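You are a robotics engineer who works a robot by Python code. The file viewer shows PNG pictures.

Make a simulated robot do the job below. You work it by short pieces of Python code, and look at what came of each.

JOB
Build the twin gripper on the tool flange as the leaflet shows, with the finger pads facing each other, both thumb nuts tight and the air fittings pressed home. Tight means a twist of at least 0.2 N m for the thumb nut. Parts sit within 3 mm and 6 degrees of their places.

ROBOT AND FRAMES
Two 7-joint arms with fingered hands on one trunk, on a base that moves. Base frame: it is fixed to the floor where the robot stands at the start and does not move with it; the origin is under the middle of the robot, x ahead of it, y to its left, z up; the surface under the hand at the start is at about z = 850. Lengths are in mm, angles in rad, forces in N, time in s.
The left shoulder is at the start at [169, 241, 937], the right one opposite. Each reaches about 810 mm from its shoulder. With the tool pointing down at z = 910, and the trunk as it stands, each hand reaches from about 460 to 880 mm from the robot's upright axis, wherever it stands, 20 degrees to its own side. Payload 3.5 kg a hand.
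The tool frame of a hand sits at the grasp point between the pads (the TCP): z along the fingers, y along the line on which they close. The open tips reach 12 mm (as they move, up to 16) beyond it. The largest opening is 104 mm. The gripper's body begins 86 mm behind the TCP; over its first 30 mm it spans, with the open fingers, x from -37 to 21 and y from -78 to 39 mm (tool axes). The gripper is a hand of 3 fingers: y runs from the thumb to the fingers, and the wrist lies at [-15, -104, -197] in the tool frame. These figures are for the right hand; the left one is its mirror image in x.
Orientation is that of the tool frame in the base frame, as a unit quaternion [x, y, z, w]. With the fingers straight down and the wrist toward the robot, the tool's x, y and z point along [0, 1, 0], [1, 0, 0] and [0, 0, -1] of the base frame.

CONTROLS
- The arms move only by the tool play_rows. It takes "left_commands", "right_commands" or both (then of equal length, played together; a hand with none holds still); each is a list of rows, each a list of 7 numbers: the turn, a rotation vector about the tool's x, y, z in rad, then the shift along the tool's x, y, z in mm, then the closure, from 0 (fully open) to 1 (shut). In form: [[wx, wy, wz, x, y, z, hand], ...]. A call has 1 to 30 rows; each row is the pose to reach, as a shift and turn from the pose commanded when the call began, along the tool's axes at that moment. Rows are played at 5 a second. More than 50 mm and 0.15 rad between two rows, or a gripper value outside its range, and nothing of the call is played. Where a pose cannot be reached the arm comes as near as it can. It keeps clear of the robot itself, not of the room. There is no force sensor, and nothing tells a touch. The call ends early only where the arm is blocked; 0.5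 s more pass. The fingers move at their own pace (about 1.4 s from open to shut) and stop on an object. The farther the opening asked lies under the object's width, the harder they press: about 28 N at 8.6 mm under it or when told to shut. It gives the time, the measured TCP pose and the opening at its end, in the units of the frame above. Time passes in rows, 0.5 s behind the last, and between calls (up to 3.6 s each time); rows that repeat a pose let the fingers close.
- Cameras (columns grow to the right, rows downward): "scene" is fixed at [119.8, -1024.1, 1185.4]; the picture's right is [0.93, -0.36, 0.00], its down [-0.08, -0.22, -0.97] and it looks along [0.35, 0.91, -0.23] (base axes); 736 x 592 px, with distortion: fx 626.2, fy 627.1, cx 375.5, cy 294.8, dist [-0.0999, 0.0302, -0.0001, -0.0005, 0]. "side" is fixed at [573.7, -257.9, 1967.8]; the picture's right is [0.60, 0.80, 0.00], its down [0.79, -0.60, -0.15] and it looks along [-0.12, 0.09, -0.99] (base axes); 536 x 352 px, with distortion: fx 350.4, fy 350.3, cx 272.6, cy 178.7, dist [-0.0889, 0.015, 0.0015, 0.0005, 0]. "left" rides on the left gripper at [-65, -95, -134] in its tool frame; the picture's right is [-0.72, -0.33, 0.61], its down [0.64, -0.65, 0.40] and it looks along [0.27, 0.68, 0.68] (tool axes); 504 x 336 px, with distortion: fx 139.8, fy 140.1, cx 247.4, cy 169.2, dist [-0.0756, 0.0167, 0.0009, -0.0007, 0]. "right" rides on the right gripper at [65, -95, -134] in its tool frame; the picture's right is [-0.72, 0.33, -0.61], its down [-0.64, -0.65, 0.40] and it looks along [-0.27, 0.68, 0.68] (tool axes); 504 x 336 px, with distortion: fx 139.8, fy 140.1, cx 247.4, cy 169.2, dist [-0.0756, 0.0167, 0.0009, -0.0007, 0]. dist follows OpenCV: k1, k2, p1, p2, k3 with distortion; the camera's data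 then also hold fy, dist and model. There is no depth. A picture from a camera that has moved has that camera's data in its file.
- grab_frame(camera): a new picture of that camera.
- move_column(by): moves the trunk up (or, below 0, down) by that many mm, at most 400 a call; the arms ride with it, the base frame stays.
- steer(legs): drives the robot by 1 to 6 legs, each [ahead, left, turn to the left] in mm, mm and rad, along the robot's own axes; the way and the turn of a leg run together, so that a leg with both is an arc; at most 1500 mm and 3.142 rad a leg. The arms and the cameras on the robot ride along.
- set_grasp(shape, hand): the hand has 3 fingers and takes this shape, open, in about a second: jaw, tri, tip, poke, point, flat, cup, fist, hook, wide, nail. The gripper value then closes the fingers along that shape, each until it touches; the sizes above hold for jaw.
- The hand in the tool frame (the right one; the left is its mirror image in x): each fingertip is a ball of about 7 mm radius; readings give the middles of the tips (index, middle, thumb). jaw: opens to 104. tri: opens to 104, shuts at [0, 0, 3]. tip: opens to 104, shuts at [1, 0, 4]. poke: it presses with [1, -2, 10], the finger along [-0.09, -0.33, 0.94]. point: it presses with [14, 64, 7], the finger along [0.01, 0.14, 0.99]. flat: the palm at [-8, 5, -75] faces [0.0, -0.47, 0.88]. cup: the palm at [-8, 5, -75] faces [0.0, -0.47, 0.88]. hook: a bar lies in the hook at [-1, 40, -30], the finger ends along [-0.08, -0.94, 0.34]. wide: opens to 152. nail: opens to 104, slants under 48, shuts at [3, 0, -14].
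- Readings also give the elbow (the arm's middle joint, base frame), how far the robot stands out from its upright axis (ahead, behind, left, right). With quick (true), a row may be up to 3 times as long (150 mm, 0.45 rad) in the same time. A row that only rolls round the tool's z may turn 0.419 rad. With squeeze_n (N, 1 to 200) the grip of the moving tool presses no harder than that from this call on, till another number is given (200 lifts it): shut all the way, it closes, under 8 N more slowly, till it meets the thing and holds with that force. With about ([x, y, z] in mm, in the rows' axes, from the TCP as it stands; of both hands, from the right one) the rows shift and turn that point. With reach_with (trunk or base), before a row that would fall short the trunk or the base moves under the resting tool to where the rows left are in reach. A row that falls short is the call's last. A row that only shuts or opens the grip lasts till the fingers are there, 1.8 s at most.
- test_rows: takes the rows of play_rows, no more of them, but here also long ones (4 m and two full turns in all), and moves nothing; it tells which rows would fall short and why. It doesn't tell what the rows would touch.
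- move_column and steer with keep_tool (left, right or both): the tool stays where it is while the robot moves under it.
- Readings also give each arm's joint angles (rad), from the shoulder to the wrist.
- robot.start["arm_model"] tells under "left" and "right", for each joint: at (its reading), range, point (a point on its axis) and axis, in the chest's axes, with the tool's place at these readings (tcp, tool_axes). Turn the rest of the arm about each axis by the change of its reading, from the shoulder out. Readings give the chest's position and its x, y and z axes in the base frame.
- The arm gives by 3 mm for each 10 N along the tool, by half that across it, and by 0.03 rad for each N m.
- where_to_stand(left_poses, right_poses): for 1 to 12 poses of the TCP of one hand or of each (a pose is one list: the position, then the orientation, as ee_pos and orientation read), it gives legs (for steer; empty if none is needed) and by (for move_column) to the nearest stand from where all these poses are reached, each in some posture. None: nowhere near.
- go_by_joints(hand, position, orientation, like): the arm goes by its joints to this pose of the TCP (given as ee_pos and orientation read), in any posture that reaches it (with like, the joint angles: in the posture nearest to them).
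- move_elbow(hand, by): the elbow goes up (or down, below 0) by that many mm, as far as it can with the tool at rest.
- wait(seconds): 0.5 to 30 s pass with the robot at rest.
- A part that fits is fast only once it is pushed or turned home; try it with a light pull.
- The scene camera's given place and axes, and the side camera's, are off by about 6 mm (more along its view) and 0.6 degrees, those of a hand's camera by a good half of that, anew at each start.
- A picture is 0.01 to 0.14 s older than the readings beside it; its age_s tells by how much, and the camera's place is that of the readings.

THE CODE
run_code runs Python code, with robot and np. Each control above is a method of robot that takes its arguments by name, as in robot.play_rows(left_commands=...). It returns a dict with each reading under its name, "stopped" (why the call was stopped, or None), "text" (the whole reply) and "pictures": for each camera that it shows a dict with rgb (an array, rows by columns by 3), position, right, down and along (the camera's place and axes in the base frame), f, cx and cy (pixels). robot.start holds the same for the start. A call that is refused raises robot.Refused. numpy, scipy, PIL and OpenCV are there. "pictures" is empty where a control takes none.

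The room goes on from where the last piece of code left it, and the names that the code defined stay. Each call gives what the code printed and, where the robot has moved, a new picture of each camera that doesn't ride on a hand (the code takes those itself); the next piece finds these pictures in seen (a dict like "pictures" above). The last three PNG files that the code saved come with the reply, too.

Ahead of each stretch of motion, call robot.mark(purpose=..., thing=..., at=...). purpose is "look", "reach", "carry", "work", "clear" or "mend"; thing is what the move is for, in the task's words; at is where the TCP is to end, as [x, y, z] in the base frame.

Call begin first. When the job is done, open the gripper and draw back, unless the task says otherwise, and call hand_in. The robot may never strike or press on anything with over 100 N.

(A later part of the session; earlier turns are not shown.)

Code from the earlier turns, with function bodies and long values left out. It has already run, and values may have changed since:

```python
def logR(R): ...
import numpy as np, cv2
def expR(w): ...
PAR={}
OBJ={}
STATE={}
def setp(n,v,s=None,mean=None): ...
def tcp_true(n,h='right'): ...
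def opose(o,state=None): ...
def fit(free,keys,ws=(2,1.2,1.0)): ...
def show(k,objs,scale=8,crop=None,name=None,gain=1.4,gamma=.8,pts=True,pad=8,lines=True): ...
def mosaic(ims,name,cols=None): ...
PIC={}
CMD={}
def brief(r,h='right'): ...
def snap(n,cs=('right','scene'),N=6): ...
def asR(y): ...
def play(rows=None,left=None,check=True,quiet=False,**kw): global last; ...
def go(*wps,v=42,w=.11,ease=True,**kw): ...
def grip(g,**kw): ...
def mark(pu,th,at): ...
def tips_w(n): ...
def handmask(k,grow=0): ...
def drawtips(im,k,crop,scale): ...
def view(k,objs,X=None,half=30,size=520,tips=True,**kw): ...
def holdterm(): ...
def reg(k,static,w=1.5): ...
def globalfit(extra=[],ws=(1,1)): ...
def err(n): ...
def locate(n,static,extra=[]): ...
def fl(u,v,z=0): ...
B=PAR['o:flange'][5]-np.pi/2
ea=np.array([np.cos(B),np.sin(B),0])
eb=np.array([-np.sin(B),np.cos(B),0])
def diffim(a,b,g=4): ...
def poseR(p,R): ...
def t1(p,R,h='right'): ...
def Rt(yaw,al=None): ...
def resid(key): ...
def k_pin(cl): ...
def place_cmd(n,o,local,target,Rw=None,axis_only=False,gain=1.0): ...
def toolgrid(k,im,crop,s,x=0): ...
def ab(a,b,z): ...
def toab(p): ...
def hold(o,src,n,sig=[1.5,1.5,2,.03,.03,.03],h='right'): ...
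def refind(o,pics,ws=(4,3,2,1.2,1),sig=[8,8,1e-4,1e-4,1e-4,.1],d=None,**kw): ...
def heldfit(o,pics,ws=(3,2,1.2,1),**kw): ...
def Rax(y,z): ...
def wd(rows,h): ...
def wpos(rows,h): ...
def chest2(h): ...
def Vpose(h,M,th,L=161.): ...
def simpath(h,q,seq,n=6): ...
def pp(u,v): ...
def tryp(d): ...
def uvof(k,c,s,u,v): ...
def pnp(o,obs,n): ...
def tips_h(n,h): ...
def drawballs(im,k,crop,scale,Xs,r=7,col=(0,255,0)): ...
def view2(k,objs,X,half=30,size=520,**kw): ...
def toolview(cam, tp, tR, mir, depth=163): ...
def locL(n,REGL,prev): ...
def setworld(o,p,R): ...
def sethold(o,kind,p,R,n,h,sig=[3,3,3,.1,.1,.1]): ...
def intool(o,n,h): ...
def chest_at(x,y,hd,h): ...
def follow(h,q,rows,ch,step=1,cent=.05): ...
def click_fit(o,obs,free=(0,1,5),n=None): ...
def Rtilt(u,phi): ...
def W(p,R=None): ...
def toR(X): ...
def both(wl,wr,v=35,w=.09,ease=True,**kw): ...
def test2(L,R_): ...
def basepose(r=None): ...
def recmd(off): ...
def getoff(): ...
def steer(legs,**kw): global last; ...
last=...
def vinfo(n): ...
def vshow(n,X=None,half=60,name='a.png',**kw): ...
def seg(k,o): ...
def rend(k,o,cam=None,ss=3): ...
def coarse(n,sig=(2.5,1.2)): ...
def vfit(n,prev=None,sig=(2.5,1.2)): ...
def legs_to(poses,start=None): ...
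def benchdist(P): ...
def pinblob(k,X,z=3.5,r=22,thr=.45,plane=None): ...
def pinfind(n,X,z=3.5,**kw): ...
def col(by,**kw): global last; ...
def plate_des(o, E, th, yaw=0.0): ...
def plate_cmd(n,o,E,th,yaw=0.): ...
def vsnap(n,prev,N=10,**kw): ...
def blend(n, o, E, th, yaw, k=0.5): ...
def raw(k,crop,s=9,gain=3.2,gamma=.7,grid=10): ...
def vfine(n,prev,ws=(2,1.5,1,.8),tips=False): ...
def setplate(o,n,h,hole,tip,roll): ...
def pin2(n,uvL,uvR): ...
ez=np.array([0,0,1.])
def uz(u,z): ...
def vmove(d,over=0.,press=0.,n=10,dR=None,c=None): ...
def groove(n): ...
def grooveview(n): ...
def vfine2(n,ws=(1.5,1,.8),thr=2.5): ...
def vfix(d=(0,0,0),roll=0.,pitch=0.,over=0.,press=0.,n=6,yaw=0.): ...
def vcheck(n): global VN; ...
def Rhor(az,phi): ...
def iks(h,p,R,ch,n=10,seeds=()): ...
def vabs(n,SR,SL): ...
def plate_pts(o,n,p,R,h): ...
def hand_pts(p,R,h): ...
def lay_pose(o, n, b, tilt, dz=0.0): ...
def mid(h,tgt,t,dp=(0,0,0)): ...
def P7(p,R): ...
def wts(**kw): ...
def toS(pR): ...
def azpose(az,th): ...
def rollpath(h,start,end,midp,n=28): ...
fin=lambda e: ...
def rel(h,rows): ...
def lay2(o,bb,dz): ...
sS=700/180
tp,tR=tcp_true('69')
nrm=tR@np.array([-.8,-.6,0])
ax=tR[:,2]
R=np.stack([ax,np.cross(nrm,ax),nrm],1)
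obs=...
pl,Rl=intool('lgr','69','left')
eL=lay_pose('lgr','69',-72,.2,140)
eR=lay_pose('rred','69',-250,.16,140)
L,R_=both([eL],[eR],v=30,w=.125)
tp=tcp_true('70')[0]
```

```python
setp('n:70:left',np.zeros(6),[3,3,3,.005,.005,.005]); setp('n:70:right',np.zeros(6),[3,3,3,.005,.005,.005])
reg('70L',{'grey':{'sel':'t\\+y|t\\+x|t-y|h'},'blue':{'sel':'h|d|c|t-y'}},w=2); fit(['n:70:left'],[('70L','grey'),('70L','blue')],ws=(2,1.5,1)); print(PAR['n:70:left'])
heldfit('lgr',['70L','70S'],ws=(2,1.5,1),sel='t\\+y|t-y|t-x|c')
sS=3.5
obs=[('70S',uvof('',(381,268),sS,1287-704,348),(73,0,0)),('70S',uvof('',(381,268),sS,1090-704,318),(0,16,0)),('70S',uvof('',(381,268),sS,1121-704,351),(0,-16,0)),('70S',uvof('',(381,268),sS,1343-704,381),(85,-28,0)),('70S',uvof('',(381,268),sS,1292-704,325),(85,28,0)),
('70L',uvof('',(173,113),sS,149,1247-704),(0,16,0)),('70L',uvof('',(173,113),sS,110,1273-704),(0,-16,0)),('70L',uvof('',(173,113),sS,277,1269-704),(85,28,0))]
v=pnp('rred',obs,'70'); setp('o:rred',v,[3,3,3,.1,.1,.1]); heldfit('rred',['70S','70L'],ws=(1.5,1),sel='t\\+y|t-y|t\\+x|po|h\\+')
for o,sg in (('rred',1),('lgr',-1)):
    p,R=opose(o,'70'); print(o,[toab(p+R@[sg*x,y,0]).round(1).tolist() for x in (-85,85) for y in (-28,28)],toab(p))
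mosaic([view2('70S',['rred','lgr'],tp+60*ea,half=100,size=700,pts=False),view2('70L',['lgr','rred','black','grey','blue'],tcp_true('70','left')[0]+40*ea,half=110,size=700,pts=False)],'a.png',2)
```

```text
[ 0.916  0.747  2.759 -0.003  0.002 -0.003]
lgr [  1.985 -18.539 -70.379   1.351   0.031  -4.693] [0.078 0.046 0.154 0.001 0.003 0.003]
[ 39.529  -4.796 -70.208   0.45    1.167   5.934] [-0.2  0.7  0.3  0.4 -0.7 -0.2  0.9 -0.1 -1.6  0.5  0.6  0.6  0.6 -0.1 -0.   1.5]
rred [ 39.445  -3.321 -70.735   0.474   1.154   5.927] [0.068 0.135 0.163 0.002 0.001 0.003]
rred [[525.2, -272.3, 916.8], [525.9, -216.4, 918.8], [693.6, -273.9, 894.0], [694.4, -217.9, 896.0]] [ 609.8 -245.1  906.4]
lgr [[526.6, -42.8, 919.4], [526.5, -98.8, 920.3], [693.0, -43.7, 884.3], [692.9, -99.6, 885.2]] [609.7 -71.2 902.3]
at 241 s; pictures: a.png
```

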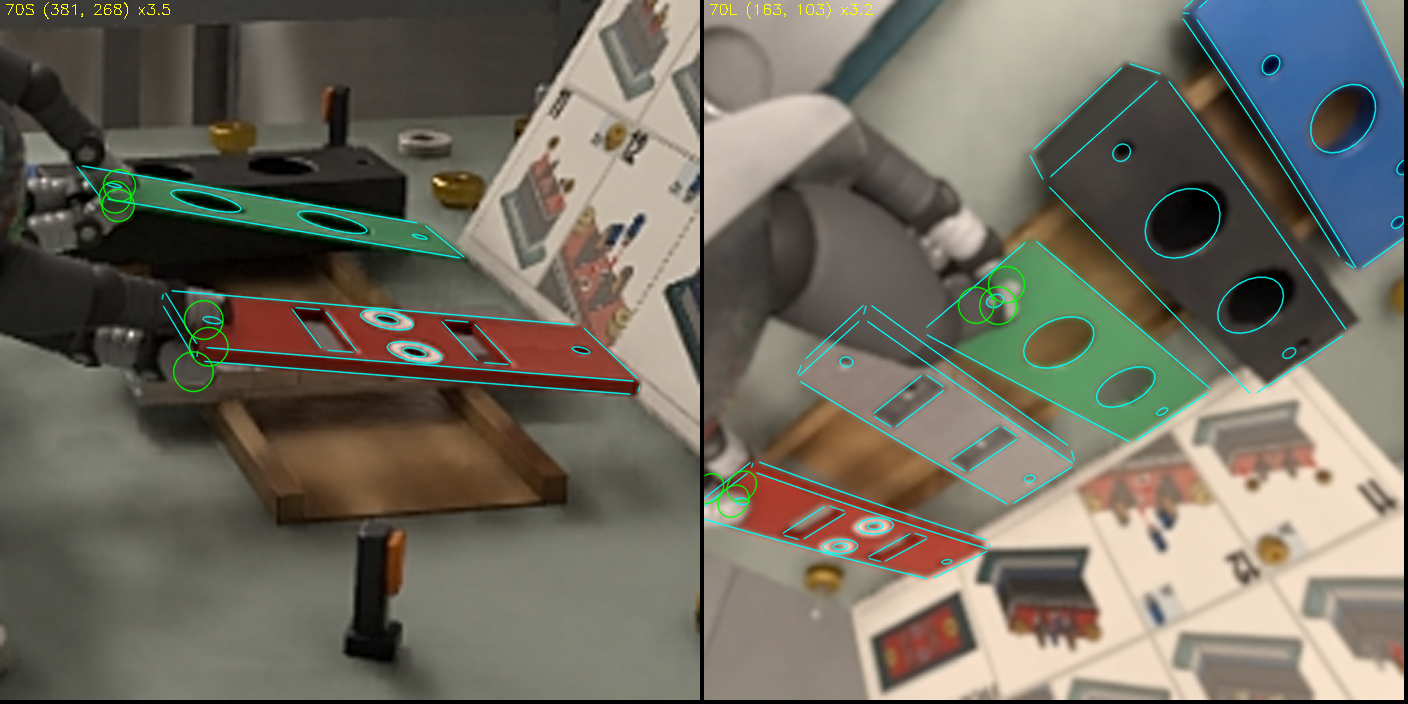

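```python
eRt=tcp_true('70')[0]+[0,0,3.]-CMD['right'][0]; eLt=tcp_true('70','left')[0]-CMD['left'][0]; print(eRt,eLt)
pR_,RR_=CMD['right']; pL_,RL_=CMD['left']
p,R=opose('rred','70'); hR=p-73*R[:,0]-2.65*R[:,2]+[0,0,-30]-4*eb; p,R=opose('lgr','70'); hL=p+73*R[:,0]-R[:,2]+[0,0,-27]
print(toab(hR),toab(hL))
def tcp_for(hole,phi,gap,z): # fingertips stay under the hole
    a=toab(hole); return ab(a[0]+2+(gap/2+7)*np.sin(phi)-3.5*np.cos(phi),a[1],z)
A_R=(pR_+[0,0,-30]-4*eb,RR_); A_L=(pL_+[0,0,-27],RL_)
B_R=(tcp_for(hR,.5,8,hR[2]+2)-eRt,Rtilt(ea,.5)); C_R=(tcp_for(hR,.62,12,877)-eRt,Rtilt(ea,.62)); C_L=(tcp_for(hL,.62,12,877)-eLt,Rtilt(ea,.62))
def lerp(a,b_,n): return [(a[0]+(b_[0]-a[0])*t,expR(t*logR(b_[1]@a[1].T))@a[1]) for t in np.arange(1,n+1)/n]
print(np.linalg.norm(logR(B_R[1]@RR_.T)))
R_=[(p,R,1.) for p,R in lerp((pR_,RR_),A_R,4)]+[(p,R,g) for (p,R),g in zip(lerp(A_R,B_R,10),[1,1,1,.96,.96,.96,.925,.925,.925,.89])]+[(p,R,.89) for p,R in lerp(B_R,C_R,3)]
L=[(p,R,1.) for p,R in lerp((pL_,RL_),A_L,10)]+[(p,R,g) for (p,R),g in zip(lerp(A_L,C_L,7),[1,.96,.96,.925,.89,.89,.89])]
if test2(L,R_):
    play(R_,left=L,check=False); brief(last,'left')
    snap('71',('right','left','scene'),N=4)
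    mosaic([view2('71R',[],hR+40*ea,half=80,size=700),view2('71S',[],hR+60*ea+40*eb,half=100,size=700),view2('71L',[],hL+40*ea,half=100,size=700)],'a.png',2)
```

```text
[ 2.362 -2.255  2.047] [-2.177  0.966  3.848]
[ 537.1 -248.4  883.6] [538.1 -70.9 889.4]
1.2371933332254728
t=244.4 stop=None pos=[ 478.8 -357.5  874.3] yaw=2.924 tilt=[ 0.792 -0.173] gap=11.1 tips=[[8.3, 13.0, 3.7], [-9.1, 9.9, 2.5], [-0.2, -12.7, 3.2]]
  q=[1.026, 0.131, -2.025, 0.962, 0.925, -0.768, -1.716] elbow=[240.6, -470.5, 1261.9] chest=[4.4, -184.7, 1434.2] base=[-2.1, -181.5, -0.12]
  read-cmd=[ 2.7 -1.3 -0.7] rot=[ 0.002  0.004 -0.002]
  TEXT: left joints allow a turn about the tool's z of: [0.698, -1.571] | right joints allow a turn about the tool's z of: [2.618, -0.873]
t=244.4 stop=None pos=[ 514.8 -185.6  875. ] yaw=2.953 tilt=[ 0.792 -0.189] gap=12.2 tips=[[-8.6, 12.6, 4.0], [8.9, 11.1, 3.4], [-0.1, -14.3, 3.2]]
  q=[0.826, 0.047, -1.534, 0.787, 0.712, -0.843, -2.192] elbow=[270.3, 9.9, 1224.6] chest=[4.4, -184.7, 1434.2] base=[-2.1, -181.5, -0.12]
  read-cmd=[-4.6  0.6  1.8] rot=[-0.021  0.004 -0.004]
  TEXT: left joints allow a turn about the tool's z of: [0.698, -1.571] | right joints allow a turn about the tool's z of: [2.618, -0.873]
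state 71 est-cmd [ 3.6  -1.28 -0.79] [ 0.003  0.003 -0.001]
at 244 s; pictures: scene, side, a.png
```

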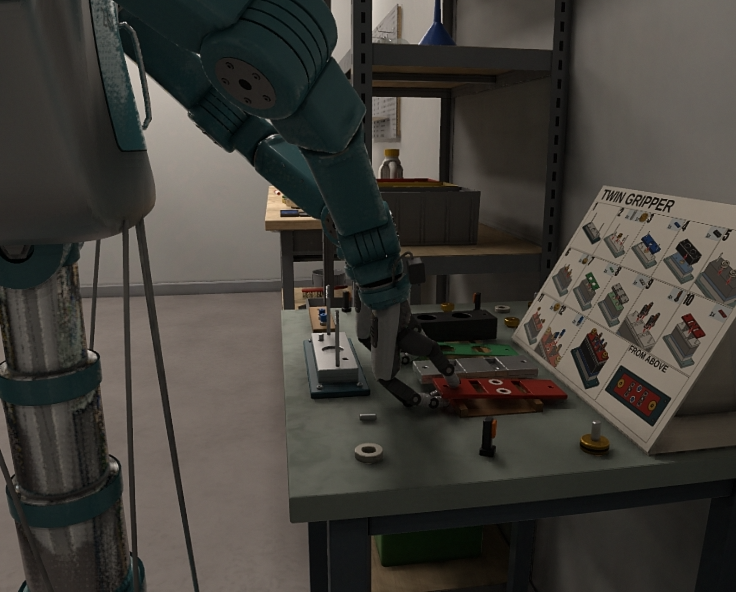

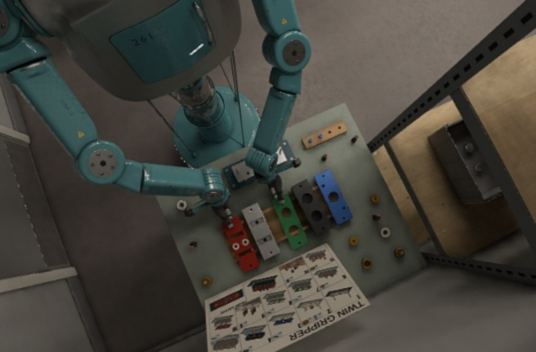

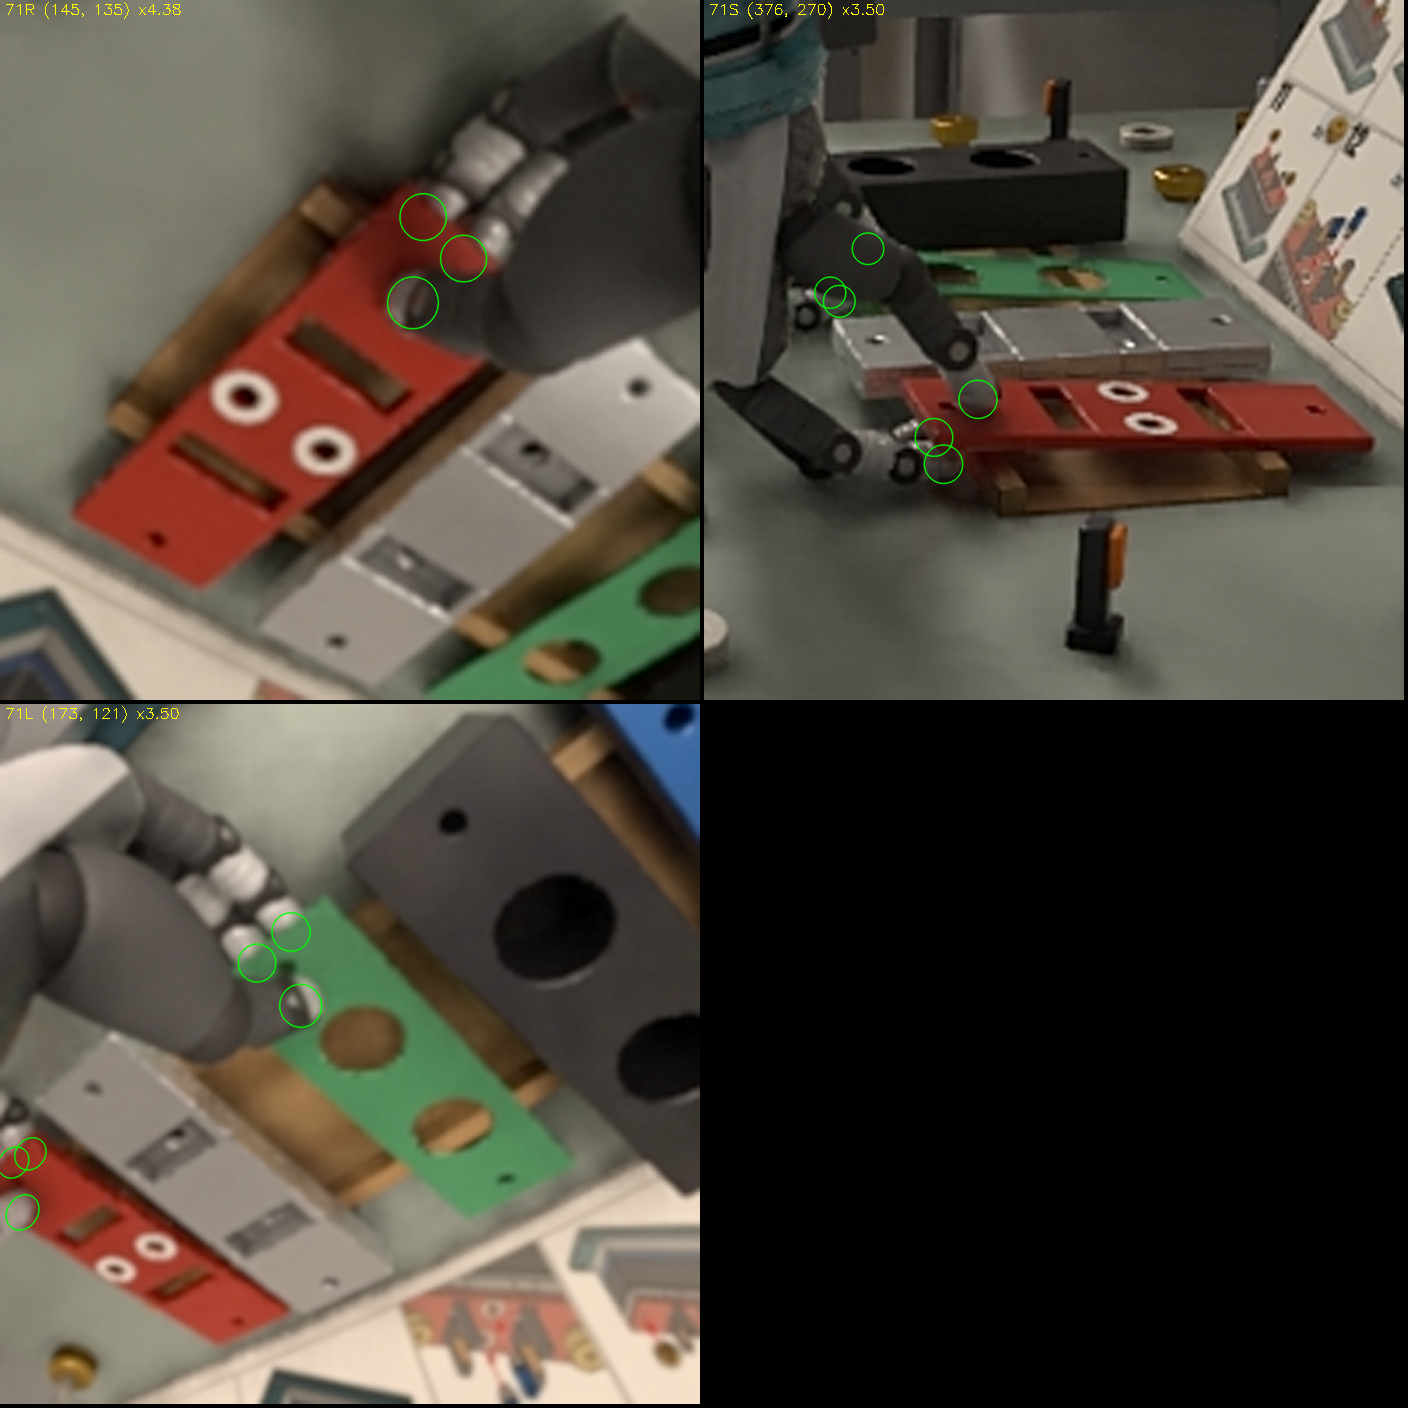

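```python
import inspect
from PIL import Image
ims={c:robot.grab_frame(camera=c)['pictures'][c]['rgb'] for c in ('scene','side','left','right')}
Image.fromarray(ims['scene']).resize((1472,1184),Image.LANCZOS).save('a.png')
Image.fromarray(np.hstack([ims['left'],ims['right']])).resize((2000,667),Image.LANCZOS).save('b.png')
Image.fromarray(ims['side']).resize((1608,1056),Image.LANCZOS).save('c.png')
```

```text
at 244 s; pictures: a.png, b.png, c.png
```

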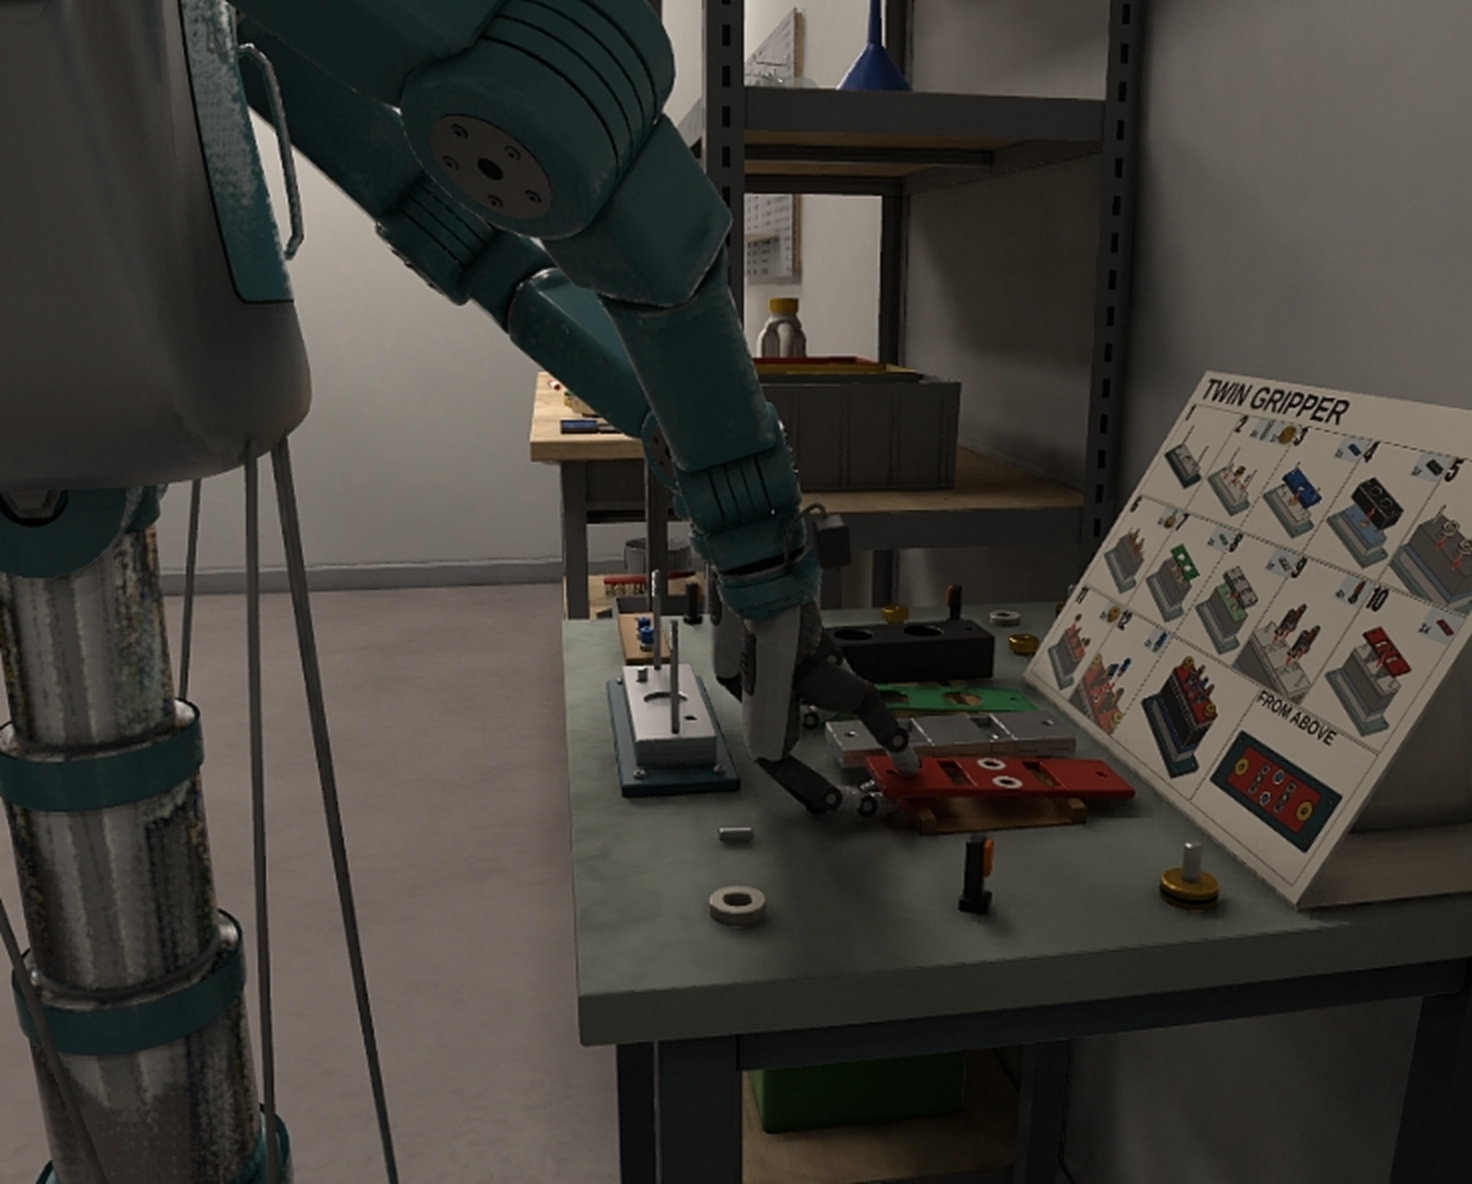

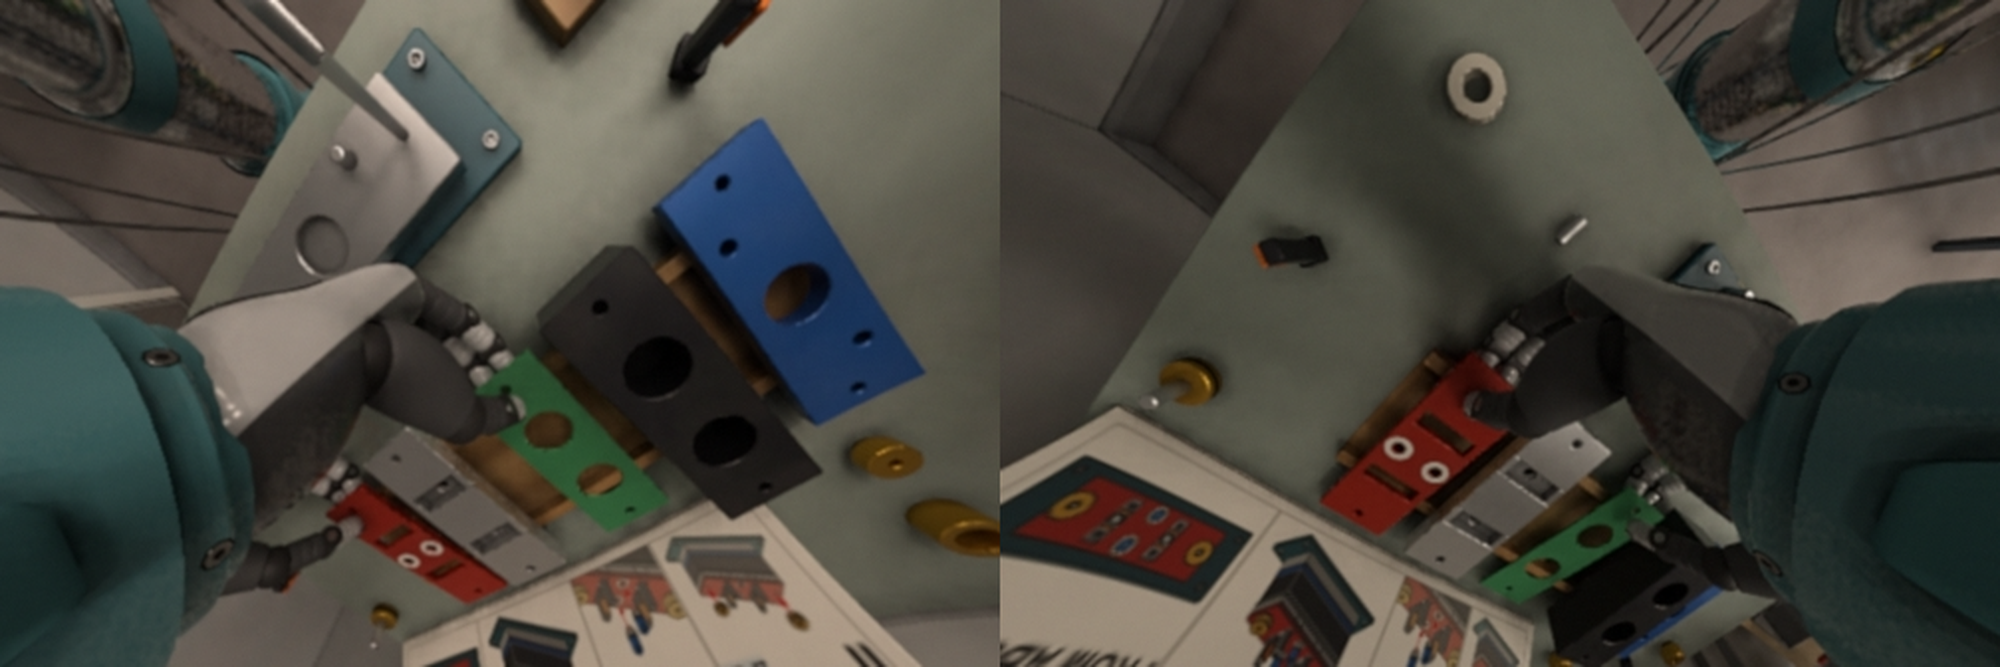

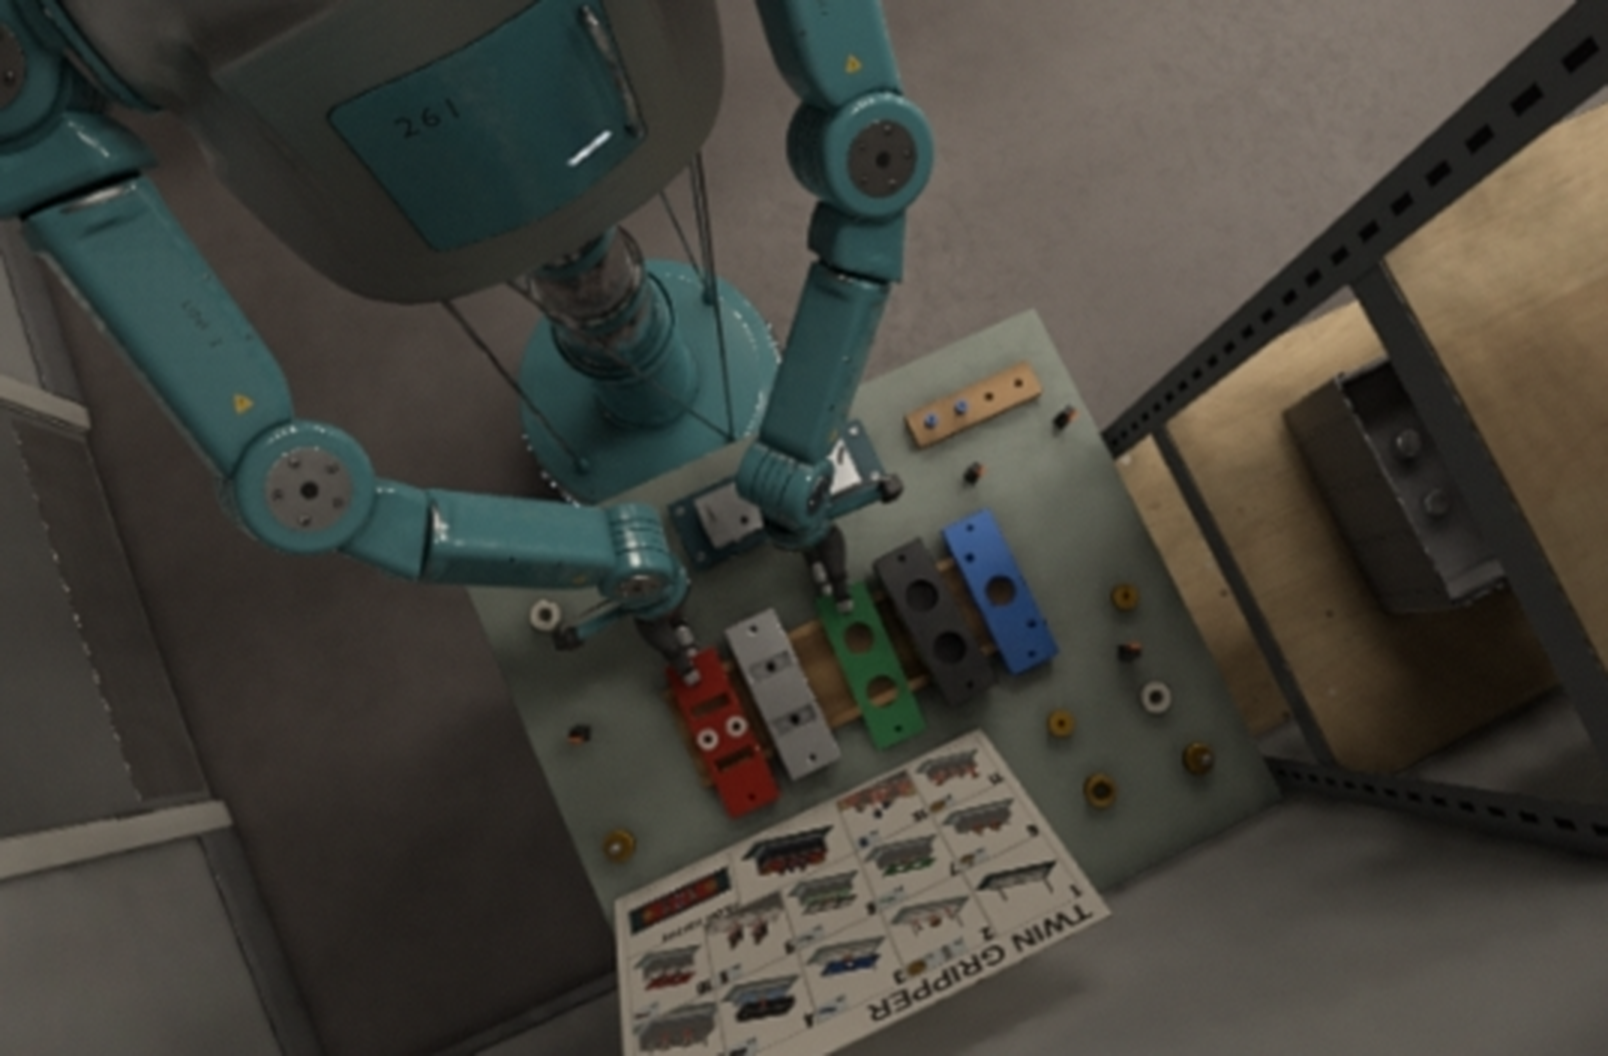

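```python
pl,Rl=CMD['left']; pr,Rr=CMD['right']
steps=[(-33,8),(-43,30),(-45,65),(-42,100),(-40,120)]
L=[(pl+ea*a+ez*z,Rl,.89) for a,z in steps]; R_=[(pr+ea*a+ez*z,Rr,.89) for a,z in steps]
print(test2(L,R_))
mark('clear','red cover and green gasket',R_[-1][0])
play(R_,left=L,check=False); brief(last,'left')
snap('72',('right','left','scene','side'))
Image.fromarray(np.hstack([PIC['72L']['rgb'],PIC['72R']['rgb']])).resize((2000,667),Image.LANCZOS).save('b.png')
print([k for k in PIC if k.startswith('72')])
```

```text
True
t=245.9 stop=None pos=[ 440.2 -350.8  992.5] yaw=2.929 tilt=[ 0.796 -0.174] gap=12.0 tips=[[8.3, 13.0, 3.7], [-9.3, 13.1, 4.7], [-0.2, -12.7, 3.2]]
  q=[1.265, 0.36, -1.979, 1.63, 0.853, -1.101, -1.464] elbow=[256.5, -538.2, 1329.9] chest=[5.1, -184.7, 1434.2] base=[-2.1, -181.5, -0.12]
  read-cmd=[ 3.1 -3.1 -2.5] rot=[-0.001 -0.001  0.   ]
  TEXT: left joints allow a turn about the tool's z of: [2.269, -3.142] | right joints allow a turn about the tool's z of: [2.443, -2.269]
t=245.9 stop=None pos=[ 477.4 -174.3  994.1] yaw=2.951 tilt=[ 0.792 -0.186] gap=12.3 tips=[[-8.6, 12.6, 4.0], [8.2, 12.9, 4.2], [-0.1, -14.3, 3.2]]
  q=[0.932, 0.342, -1.499, 1.541, 0.674, -1.267, -1.939] elbow=[293.0, 96.4, 1256.7] chest=[5.1, -184.7, 1434.2] base=[-2.1, -181.5, -0.12]
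  read-cmd=[-2.9  3.4  0.9] rot=[-0.019  0.004 -0.003]
  TEXT: left joints allow a turn about the tool's z of: [2.269, -3.142] | right joints allow a turn about the tool's z of: [2.443, -2.269]
state 72 est-cmd [ 3.18 -2.55 -2.66] [-0.001  0.    -0.   ]
['72R', '72L', '72S', '72D']
at 246 s; pictures: scene, side, b.png
```

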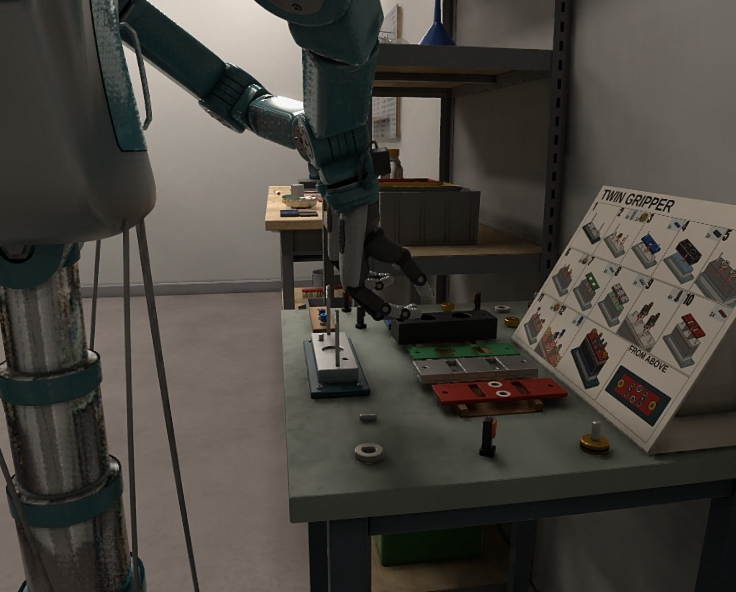

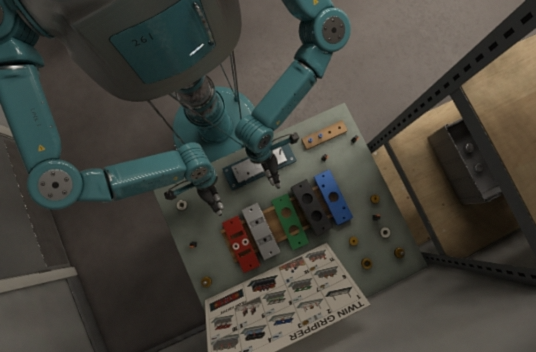

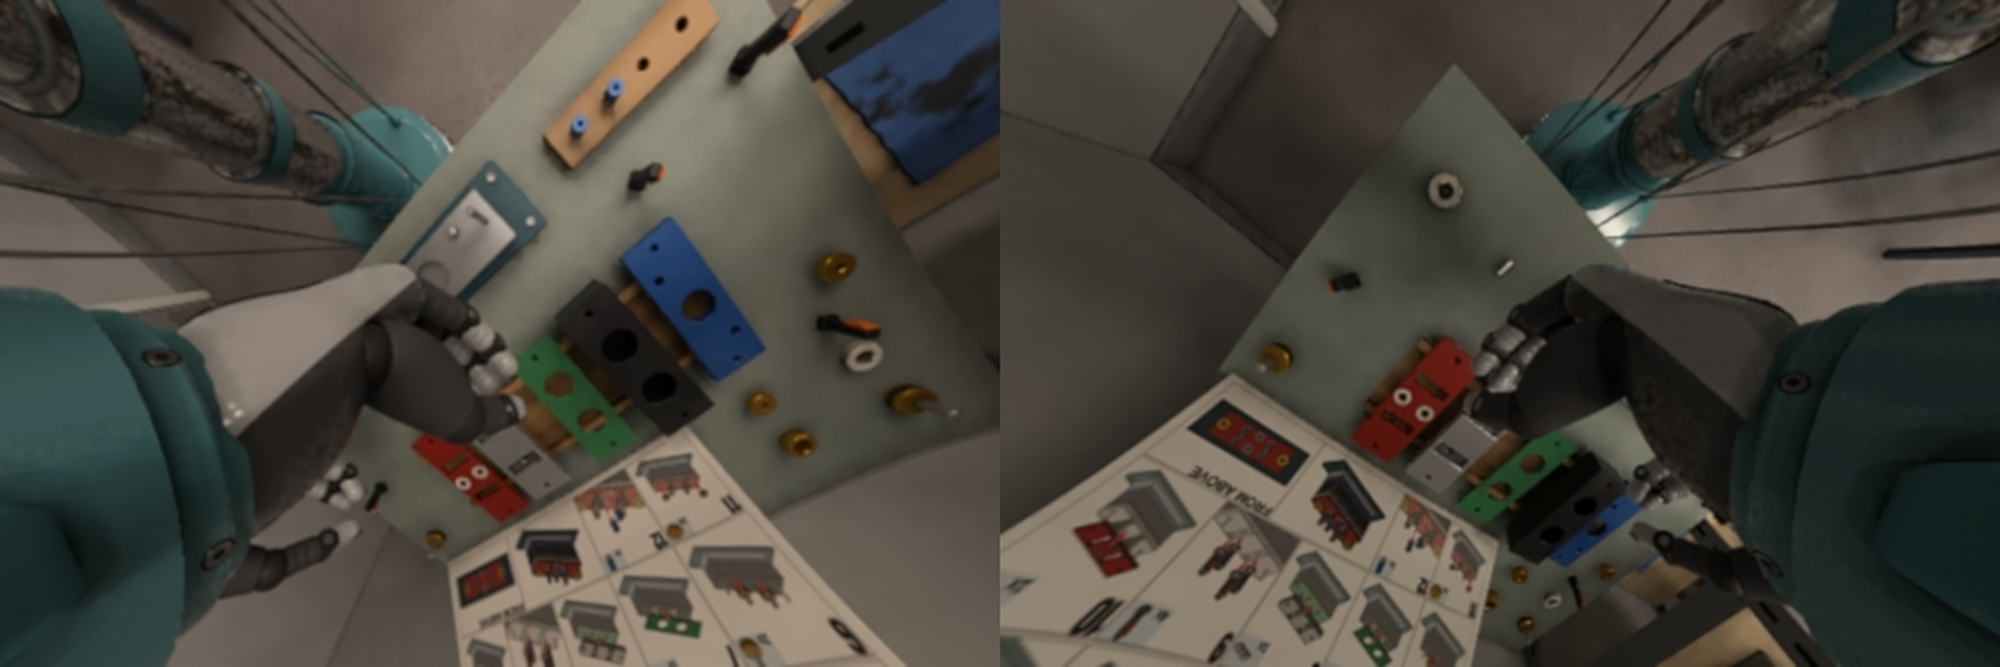

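```python
setp('o:red',np.r_[ab(612,-250,869.9),0,0,B],[8,8,1e-4,1e-4,1e-4,.1]); setp('o:green',np.r_[ab(610,-71,866.6),0,0,B],[8,8,1e-4,1e-4,1e-4,.1])
objs=['red','green','grey','black','blue','flange','wrR','pisR','f4']
mosaic([show('72S',objs,4,crop=(280,290,640,480)),],'a.png')
mosaic([show('72R',objs,5,crop=(120,80,340,300)),show('72L',objs,4,crop=(190,60,400,280))],'b.png')
mosaic([show('72D',objs,6,crop=(160,130,400,300))],'c.png')
```

```text
at 246 s; pictures: a.png, b.png, c.png
```

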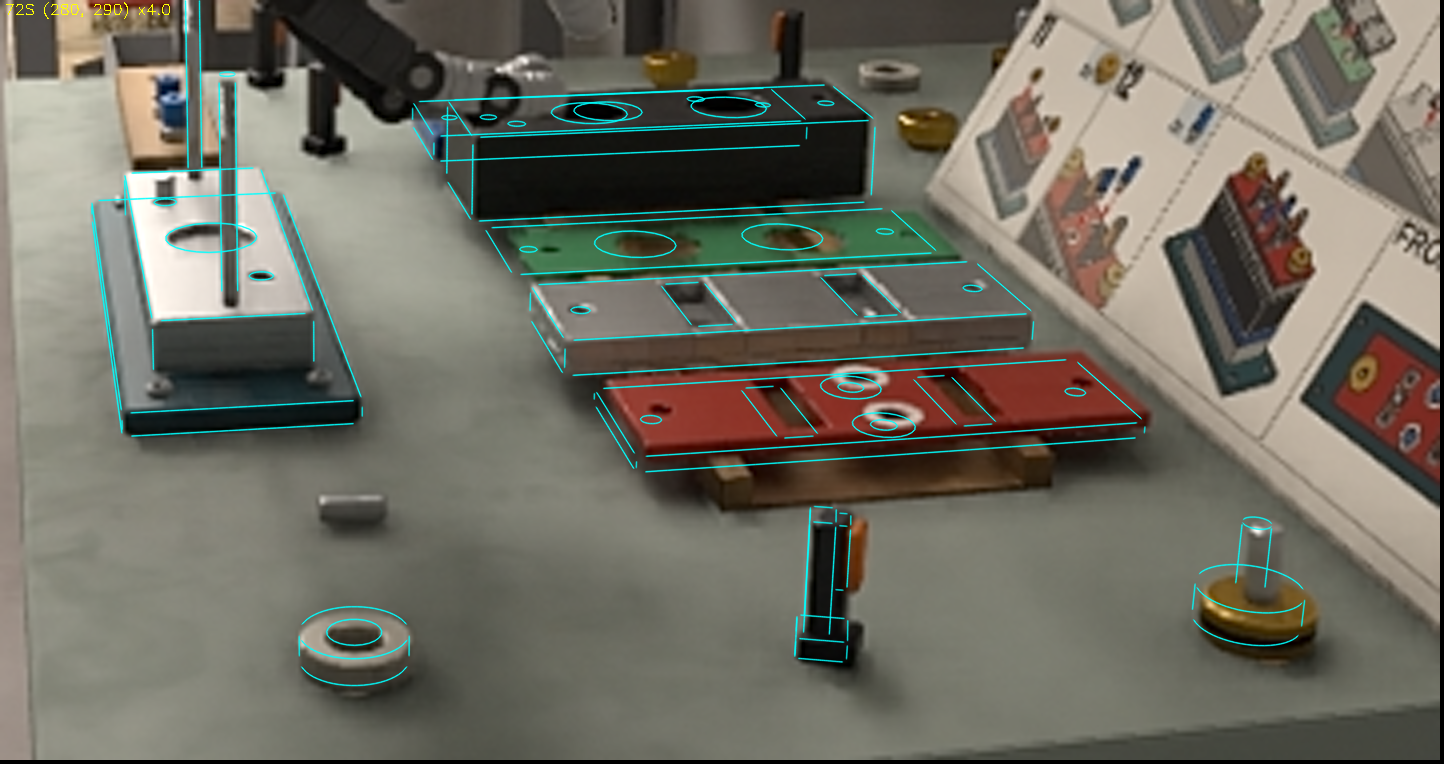

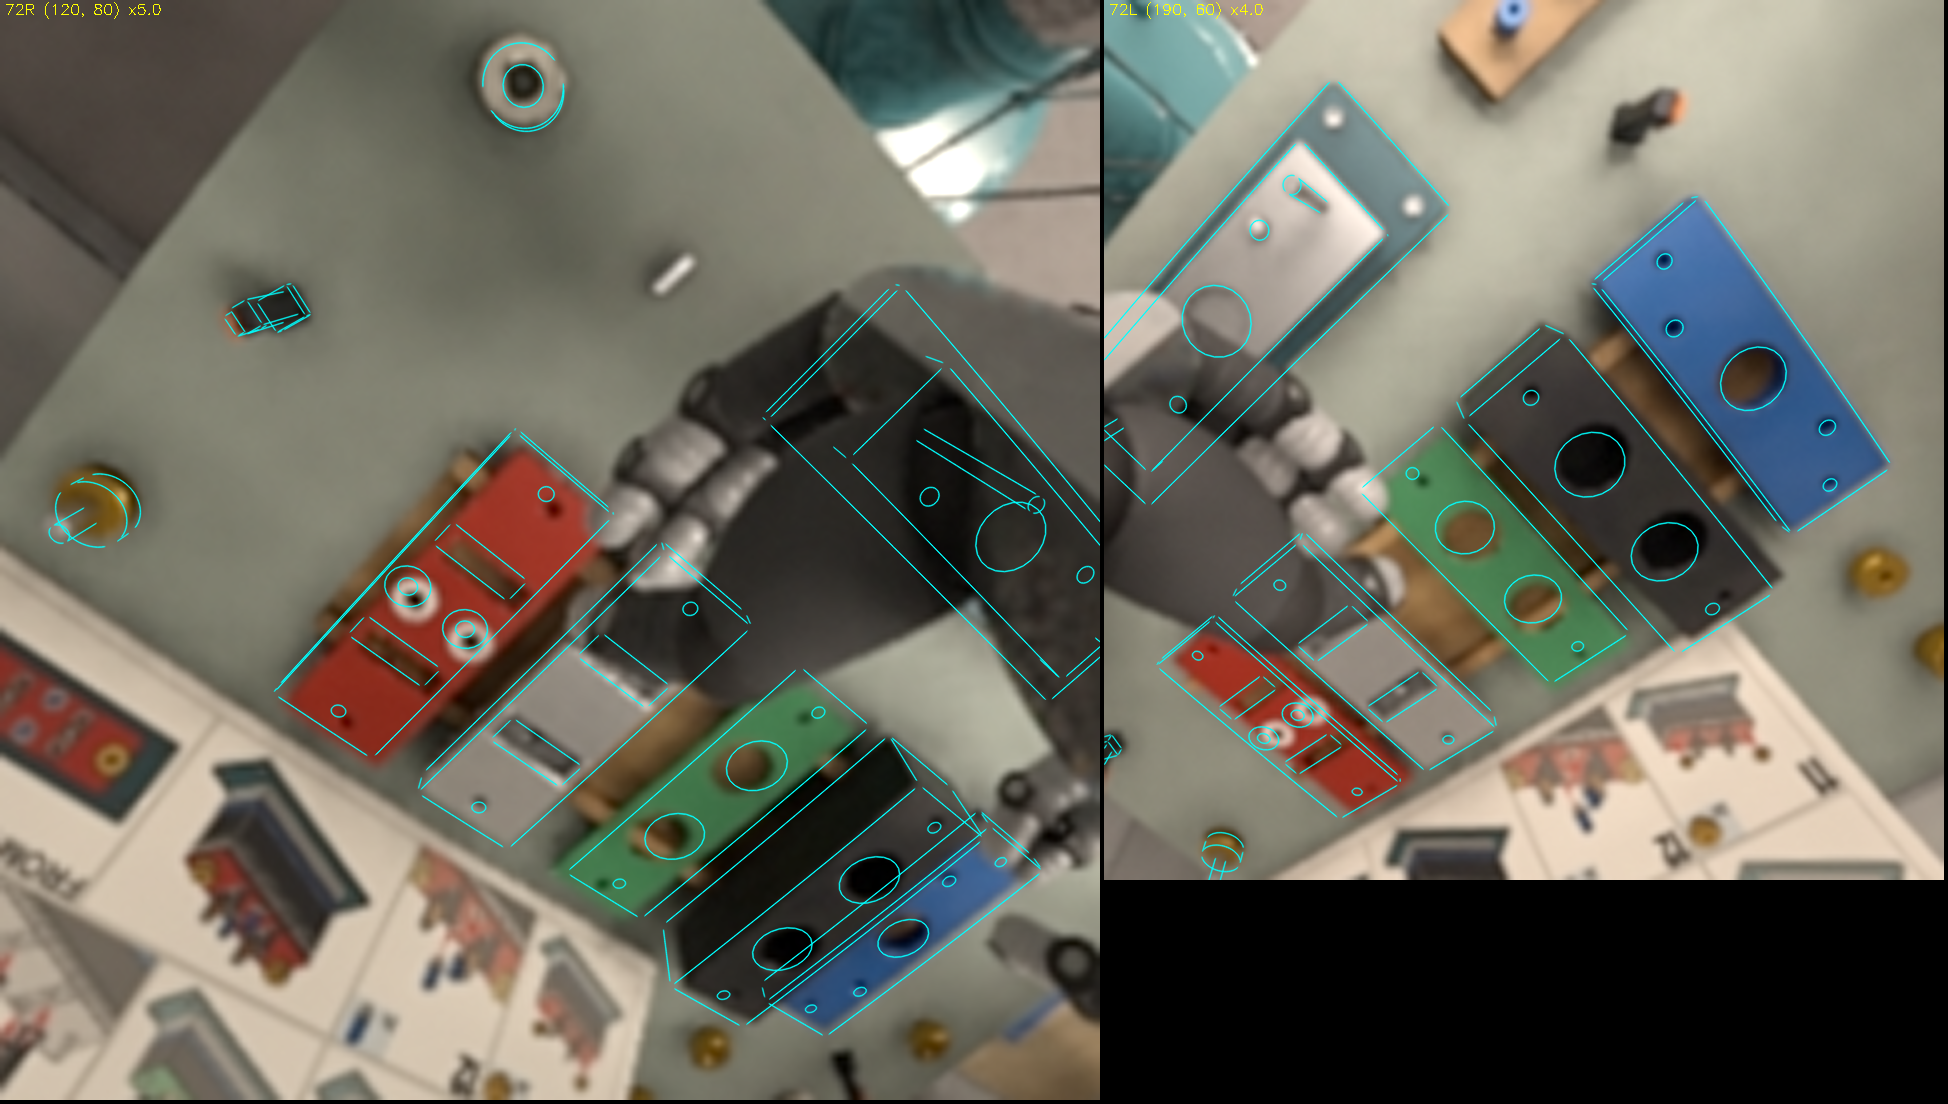

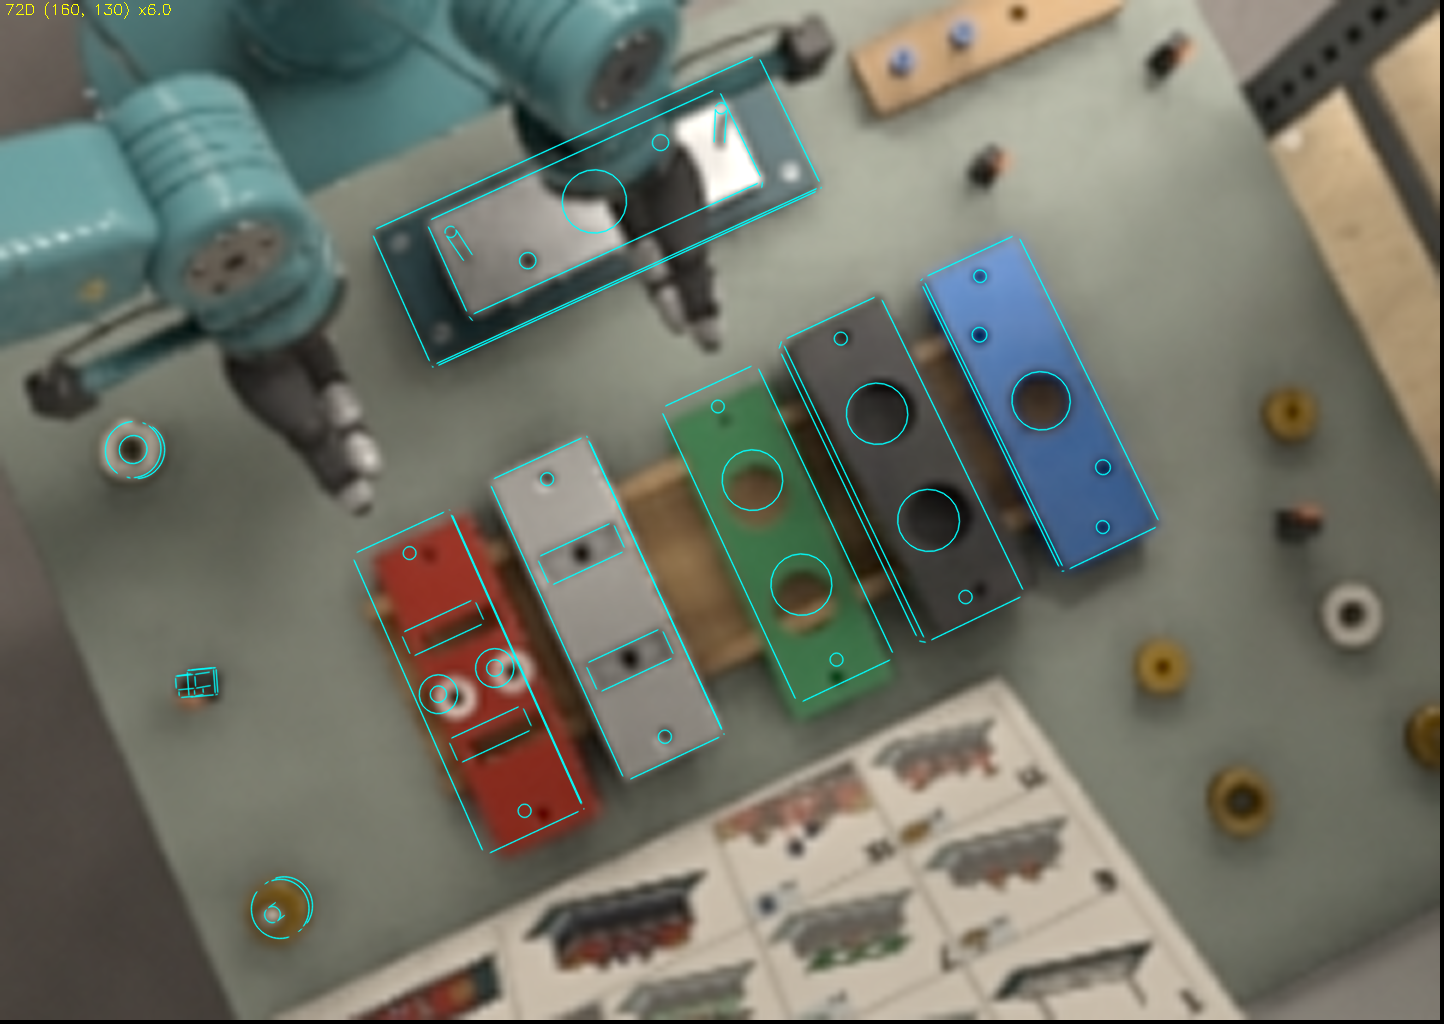

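```python
PAR['o:red'][:2]+=(4*ea+8.5*eb)[:2]; PAR['o:green'][:2]+=(9*ea-0*eb)[:2]; PAR['o:black'][:2]+=(4*eb)[:2]; PAR['o:black'][5]+=.055
refind('red',['72S','72D'],ws=(2,1.5,1.2,1)); refind('green',['72S','72D'],ws=(2,1.5,1.2,1))
refind('black',['72D','72L'],ws=(2,1.5,1.2,1),sel='t|c|h')
LREG={'flange':{'sel':'t\\+x|Bt\\+x|t-y|Bt-y|t\\+y|Bt\\+y'},'blue':{'sel':'t|c|h|d'},'black':{'sel':'t|c|h'},'green':{'sel':'t|c|h'}}
try:
    locL('72',LREG,'71')
except Exception as e: print(e)
refind('black',['72D','72L','72S'],ws=(1.5,1.2,1),sel='t|c|h')
refind('green',['72D','72L','72S'],ws=(1.5,1.2,1),sel='t|c|h')
locate('72',{'red':{'skip':'b|v|i'},'green':{'sel':'t|c|h'},'black':{'sel':'t|c'},'grey':{'skip':'b|v|i'}})
mosaic([show('72S',objs,4,crop=(280,290,640,480)),],'a.png')
mosaic([show('72R',objs,5,crop=(120,80,340,300)),show('72L',objs,4,crop=(190,60,400,280))],'b.png')
mosaic([raw('71R',(270,95,310,135),12,1.3,.8),raw('72R',(235,115,275,155),12,1.3,.8),raw('72S',(350,400,390,440),12,1.5,.8)],'c.png')
```

```text
red [ 551.706 -368.29   869.9      0.       0.      -0.216] [ 617.4 -242.5  869.9] [0.07 0.07 0.   0.   0.   0.  ]
green [ 588.588 -203.026  866.6      0.       0.      -0.238] [618.3 -73.1 866.6] [0.14 0.12 0.   0.   0.   0.  ]
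black [ 592.555 -124.475  900.1      0.       0.      -0.162] [605.5   4.5 900.1] [0.15 0.09 0.   0.   0.   0.  ]
left n [ 0.59  -0.044  2.124 -0.001  0.002 -0.001] [0.2  0.2  0.21]
black [ 593.989 -124.656  900.1      0.       0.      -0.165] [606.9   4.6 900.1] [0.11 0.08 0.   0.   0.   0.  ]
green [ 588.374 -202.743  866.6      0.       0.      -0.24 ] [618.  -72.9 866.6] [0.12 0.09 0.   0.   0.   0.  ]
true 72 [ 441.17 -350.07  993.83] true-cmd [ 4.12 -2.41 -1.13] [ 0.002 -0.003 -0.   ] n [0.94 0.14 1.54] sd [0.19 0.16 0.25]
at 246 s; pictures: a.png, b.png, c.png
```

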